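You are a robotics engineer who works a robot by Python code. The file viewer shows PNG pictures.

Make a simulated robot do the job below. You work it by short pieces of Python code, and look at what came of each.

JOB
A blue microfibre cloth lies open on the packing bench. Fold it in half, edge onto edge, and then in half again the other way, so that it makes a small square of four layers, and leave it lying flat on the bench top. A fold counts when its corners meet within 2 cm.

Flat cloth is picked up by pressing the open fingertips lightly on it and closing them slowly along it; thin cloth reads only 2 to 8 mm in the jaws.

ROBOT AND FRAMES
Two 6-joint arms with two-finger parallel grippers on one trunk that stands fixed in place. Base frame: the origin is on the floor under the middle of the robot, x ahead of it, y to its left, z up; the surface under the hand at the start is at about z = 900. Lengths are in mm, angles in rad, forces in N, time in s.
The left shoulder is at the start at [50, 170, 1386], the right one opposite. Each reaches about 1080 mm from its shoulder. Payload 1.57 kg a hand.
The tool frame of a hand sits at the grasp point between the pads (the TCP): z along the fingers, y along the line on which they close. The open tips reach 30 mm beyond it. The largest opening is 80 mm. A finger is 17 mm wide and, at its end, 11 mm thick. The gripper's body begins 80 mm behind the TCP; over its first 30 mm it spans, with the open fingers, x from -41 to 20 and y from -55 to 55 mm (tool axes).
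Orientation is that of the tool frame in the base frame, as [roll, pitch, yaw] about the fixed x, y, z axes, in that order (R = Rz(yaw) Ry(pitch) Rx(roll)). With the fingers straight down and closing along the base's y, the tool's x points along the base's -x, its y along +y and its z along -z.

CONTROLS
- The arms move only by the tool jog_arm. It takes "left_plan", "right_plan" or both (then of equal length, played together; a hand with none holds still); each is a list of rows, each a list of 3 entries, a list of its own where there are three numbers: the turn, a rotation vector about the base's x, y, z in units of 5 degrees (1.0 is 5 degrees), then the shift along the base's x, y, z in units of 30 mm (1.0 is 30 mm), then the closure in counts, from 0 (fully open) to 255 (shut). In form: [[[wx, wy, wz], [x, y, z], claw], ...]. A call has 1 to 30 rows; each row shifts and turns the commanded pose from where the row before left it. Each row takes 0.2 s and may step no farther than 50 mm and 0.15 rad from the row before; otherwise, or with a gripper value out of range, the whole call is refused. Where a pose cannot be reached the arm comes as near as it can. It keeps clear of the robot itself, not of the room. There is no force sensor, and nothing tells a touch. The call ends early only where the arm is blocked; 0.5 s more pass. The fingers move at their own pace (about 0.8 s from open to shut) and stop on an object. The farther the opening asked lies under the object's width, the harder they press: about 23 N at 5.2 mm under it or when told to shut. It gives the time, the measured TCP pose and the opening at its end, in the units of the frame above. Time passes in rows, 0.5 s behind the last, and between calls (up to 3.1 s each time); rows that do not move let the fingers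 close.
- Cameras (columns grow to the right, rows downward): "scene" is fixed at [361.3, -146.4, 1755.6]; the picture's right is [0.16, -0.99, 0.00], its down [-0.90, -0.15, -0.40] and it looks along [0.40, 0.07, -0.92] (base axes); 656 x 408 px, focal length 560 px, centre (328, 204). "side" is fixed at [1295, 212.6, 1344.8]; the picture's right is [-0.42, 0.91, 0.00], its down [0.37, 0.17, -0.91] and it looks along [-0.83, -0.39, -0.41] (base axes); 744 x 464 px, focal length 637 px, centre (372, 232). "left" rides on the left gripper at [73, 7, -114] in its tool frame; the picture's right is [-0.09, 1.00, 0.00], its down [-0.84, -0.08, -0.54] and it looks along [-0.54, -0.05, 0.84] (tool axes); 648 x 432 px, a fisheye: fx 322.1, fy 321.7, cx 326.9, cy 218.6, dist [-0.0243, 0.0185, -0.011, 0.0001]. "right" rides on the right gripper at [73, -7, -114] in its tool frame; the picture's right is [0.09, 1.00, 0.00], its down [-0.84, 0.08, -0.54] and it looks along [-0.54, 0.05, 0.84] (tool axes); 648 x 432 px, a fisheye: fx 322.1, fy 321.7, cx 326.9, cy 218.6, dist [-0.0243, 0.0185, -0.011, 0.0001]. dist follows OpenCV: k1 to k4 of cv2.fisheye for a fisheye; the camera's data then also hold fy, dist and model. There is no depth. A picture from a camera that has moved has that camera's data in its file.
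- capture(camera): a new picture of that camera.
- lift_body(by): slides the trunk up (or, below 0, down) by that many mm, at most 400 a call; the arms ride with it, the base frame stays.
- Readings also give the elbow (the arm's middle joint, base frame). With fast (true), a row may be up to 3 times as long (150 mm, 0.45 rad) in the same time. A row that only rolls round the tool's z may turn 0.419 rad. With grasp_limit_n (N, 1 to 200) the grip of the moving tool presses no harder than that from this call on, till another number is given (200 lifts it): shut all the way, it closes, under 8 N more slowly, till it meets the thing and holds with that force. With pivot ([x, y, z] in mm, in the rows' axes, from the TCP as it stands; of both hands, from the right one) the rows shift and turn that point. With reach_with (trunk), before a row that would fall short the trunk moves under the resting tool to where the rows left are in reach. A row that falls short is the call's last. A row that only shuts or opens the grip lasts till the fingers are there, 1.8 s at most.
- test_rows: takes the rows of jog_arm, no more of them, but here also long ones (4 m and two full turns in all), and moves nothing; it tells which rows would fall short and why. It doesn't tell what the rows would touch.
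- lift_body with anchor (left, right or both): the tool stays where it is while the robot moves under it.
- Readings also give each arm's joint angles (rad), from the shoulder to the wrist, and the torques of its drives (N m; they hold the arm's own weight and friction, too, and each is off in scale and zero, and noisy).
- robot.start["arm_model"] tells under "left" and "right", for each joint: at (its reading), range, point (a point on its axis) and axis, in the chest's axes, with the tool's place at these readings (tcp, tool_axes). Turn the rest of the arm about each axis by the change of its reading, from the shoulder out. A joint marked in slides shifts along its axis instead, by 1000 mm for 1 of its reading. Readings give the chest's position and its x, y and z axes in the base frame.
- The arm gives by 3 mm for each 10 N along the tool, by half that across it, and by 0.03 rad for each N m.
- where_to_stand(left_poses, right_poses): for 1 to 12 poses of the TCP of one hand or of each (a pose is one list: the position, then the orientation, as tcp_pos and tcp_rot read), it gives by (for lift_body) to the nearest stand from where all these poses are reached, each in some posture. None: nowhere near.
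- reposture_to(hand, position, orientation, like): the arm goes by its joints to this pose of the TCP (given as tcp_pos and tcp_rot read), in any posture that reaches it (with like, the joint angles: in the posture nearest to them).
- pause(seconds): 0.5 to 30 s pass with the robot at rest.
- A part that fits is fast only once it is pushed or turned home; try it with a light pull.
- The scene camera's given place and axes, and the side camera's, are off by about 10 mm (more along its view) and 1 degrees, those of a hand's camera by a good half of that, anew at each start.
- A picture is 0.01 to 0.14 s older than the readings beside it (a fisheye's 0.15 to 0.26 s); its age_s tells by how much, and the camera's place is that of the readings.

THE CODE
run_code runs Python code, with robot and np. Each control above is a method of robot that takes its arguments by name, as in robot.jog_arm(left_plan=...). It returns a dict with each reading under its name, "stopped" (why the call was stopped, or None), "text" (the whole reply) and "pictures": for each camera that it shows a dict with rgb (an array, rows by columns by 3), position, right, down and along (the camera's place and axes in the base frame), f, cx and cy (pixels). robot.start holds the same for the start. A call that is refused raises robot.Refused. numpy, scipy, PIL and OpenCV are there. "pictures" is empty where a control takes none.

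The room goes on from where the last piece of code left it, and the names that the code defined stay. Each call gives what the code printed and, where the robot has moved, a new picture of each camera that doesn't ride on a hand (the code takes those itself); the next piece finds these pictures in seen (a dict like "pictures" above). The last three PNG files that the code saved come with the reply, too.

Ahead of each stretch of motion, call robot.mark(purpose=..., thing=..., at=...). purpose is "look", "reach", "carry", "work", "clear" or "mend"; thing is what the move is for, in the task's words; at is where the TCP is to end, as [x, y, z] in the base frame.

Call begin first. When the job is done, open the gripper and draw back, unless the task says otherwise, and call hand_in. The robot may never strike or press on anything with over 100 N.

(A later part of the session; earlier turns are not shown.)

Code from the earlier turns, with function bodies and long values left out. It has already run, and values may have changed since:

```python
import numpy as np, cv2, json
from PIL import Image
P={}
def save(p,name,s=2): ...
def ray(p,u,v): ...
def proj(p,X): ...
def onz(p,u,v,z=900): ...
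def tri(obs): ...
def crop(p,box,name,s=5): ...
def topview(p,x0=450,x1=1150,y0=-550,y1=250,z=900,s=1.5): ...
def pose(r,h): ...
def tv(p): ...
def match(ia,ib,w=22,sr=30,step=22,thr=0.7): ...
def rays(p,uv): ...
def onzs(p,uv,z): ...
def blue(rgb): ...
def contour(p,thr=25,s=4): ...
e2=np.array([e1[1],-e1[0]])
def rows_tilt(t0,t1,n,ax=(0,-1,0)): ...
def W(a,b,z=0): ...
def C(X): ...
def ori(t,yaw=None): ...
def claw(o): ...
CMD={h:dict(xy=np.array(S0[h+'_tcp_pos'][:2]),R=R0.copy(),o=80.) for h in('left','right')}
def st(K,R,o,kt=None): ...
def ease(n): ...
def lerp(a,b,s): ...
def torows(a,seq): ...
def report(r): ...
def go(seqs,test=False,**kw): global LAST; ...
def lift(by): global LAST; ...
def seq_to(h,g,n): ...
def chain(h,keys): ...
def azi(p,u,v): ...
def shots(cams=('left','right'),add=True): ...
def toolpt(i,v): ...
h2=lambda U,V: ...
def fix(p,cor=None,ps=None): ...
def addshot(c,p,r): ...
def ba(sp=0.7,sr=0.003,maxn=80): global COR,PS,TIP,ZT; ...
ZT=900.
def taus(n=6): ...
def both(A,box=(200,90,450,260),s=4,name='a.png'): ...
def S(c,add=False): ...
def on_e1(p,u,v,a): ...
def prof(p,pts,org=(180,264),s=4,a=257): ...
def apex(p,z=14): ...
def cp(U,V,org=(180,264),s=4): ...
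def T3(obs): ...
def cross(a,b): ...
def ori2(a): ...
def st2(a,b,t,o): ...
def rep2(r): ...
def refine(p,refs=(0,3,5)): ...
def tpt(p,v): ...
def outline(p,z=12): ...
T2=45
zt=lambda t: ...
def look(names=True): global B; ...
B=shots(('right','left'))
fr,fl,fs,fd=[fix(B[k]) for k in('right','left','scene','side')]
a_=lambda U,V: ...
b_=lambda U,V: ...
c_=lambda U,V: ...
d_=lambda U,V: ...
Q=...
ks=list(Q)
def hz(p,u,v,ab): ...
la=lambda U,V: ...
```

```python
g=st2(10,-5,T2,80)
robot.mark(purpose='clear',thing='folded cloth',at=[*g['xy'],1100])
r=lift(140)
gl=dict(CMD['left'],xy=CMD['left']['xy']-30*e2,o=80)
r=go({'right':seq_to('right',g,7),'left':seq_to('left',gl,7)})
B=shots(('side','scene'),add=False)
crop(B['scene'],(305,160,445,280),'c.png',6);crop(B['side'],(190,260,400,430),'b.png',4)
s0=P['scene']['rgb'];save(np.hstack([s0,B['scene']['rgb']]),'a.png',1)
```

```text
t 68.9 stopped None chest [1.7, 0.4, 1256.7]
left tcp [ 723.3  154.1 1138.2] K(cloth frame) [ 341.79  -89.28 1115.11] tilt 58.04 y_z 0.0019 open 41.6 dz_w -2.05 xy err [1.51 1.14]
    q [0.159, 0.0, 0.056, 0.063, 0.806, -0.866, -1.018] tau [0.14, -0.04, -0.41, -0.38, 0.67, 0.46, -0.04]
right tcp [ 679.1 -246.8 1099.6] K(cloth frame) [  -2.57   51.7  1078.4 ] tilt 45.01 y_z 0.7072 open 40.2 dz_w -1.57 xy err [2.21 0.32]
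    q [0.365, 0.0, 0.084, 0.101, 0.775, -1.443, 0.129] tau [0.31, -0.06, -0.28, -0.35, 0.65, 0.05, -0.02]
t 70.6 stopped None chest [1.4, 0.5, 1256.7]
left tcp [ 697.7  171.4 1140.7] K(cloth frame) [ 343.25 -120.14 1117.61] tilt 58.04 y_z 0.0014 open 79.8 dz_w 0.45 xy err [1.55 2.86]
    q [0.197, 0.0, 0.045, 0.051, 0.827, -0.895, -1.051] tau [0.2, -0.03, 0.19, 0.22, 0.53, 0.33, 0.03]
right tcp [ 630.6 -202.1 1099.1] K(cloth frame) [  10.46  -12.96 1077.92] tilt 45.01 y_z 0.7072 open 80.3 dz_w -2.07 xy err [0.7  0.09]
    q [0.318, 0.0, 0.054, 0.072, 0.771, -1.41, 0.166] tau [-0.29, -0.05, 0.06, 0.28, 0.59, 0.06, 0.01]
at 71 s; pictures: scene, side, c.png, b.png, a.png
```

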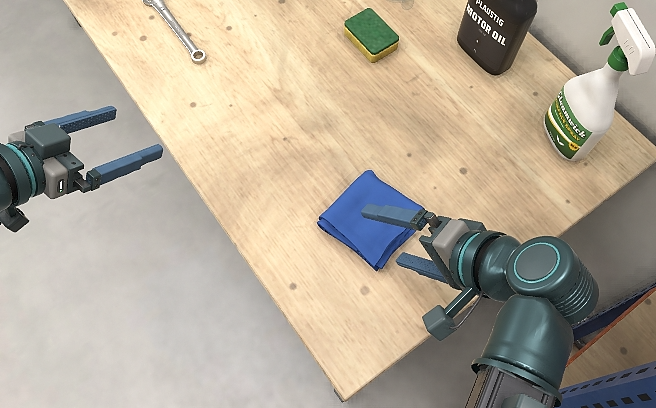

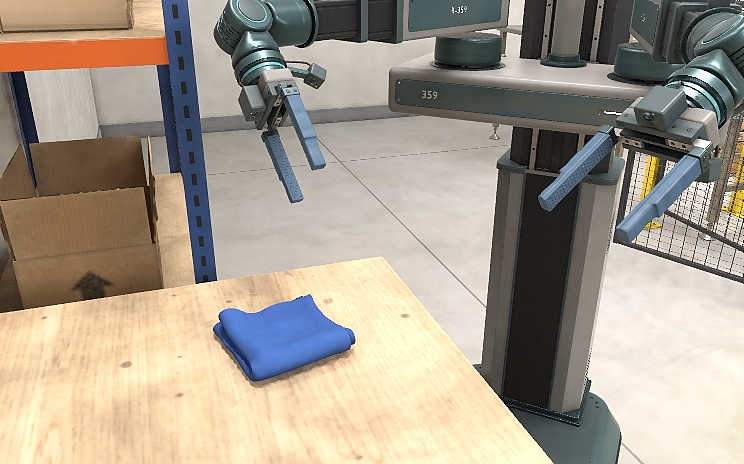

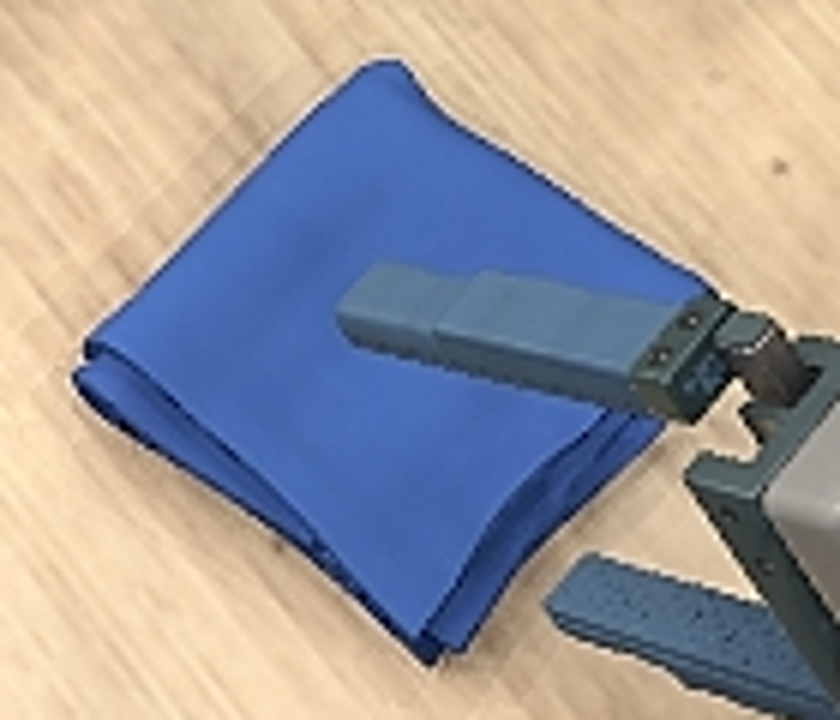

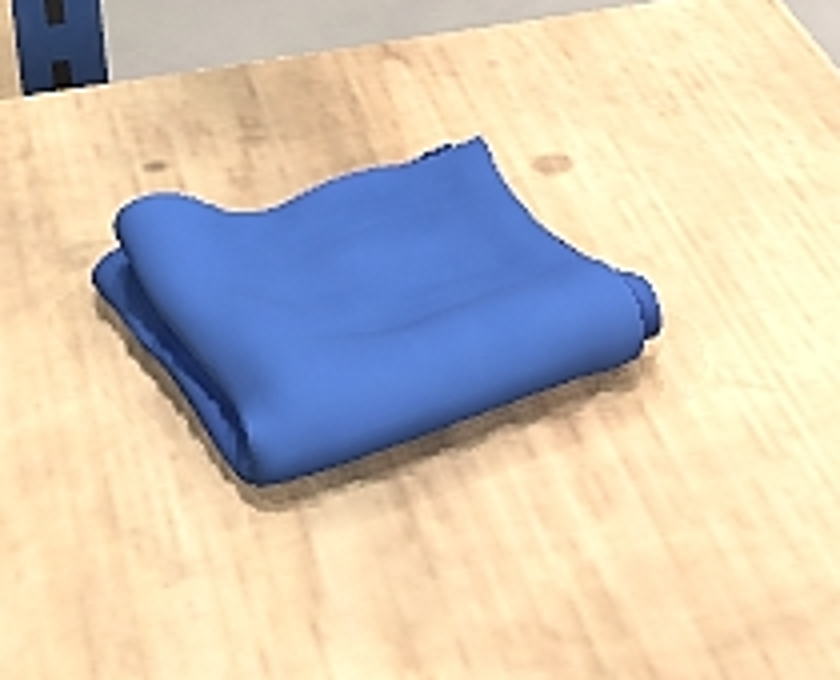

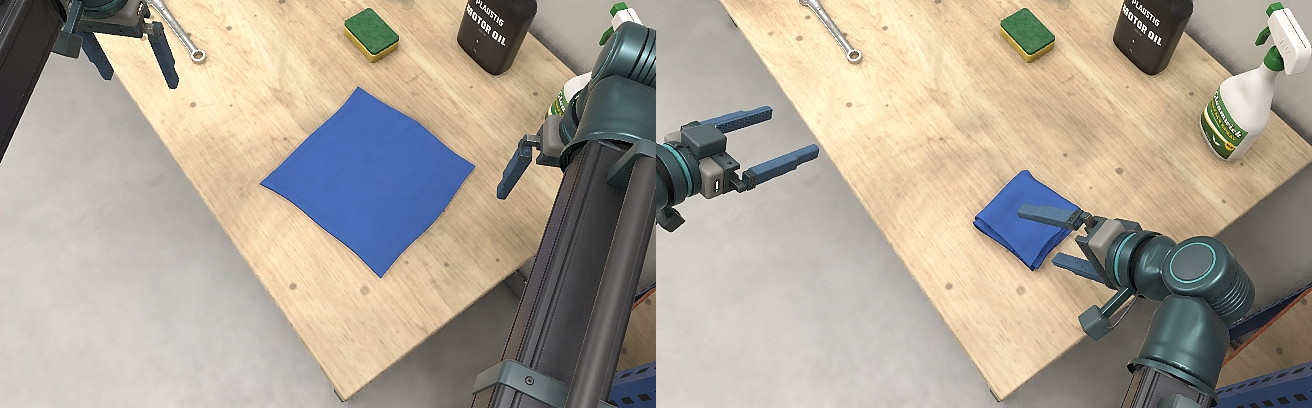

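```python
B0=shots(('side','scene','right'),add=False)
r=robot.pause(seconds=8);LAST=r
B=shots(('side','scene'),add=False);B.update(shots(('right',)))
refine(B['right'])
def pair(k,box,s):
    ims=[np.array(Image.fromarray(x[k]['rgb']).crop(box).resize(((box[2]-box[0])*s,(box[3]-box[1])*s),Image.BICUBIC)) for x in(B0,B)]
    return np.hstack(ims)
Image.fromarray(pair('side',(205,285,365,390),5)).save('b.png')
crop(B['scene'],(305,160,445,280),'c.png',9)
uv=proj(fix(B['right']),W(11,5,ZT+12))[0];print(uv)
bx=(int(uv[0])-30,int(uv[1])-25,int(uv[0])+50,int(uv[1])+45);print(bx)
Image.fromarray(pair('right',bx,10)).save('a.png')
```

```text
refine 1115 [ 0.64 -0.21  0.06] [ 0.09 -2.09 -0.74] 0.31
[191.03 121.73]
(161, 96, 241, 166)
at 79 s; pictures: scene, side, b.png, c.png, a.png
```

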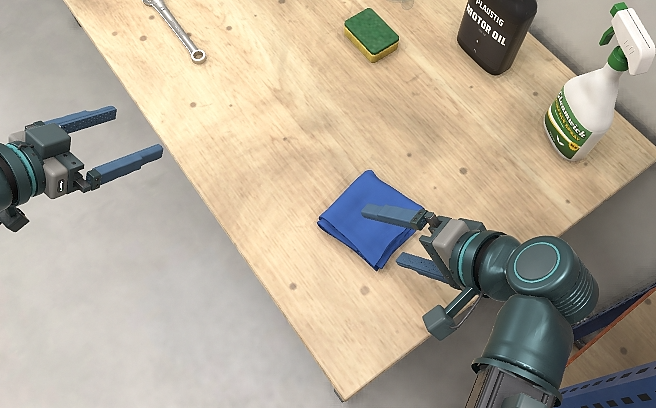

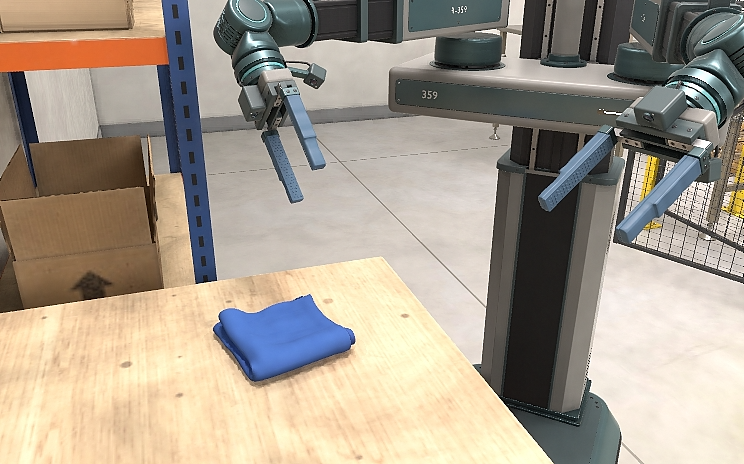

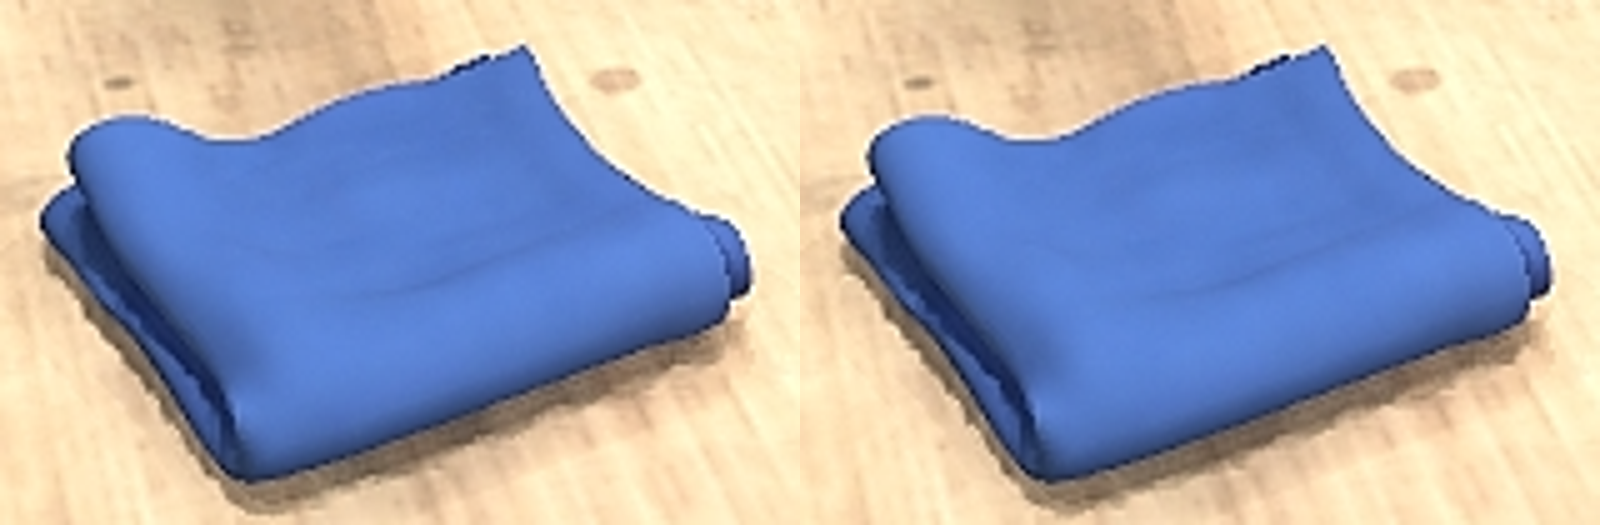

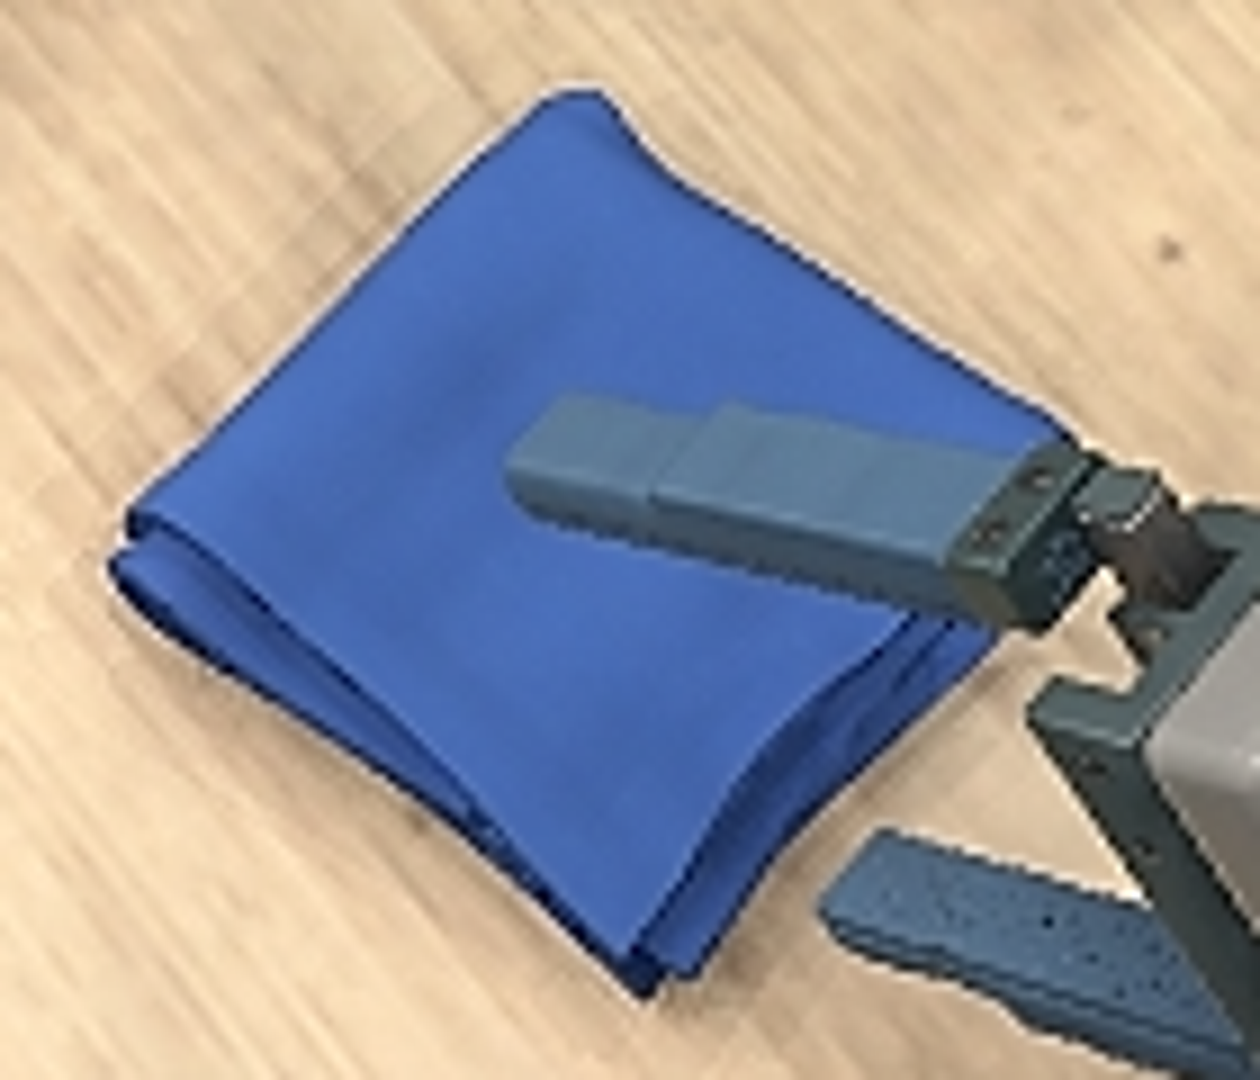

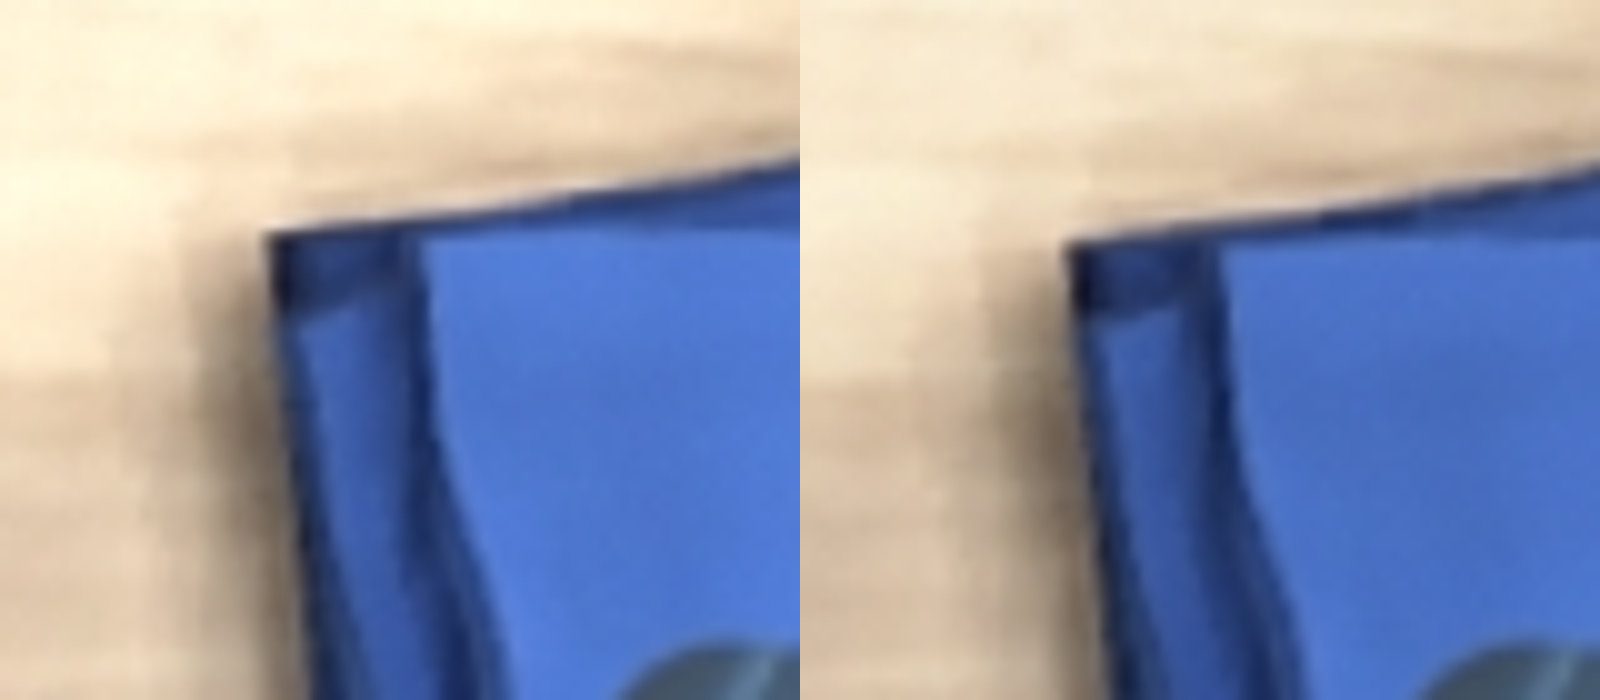

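Request:
hand_in()

```text
Handed in.
```

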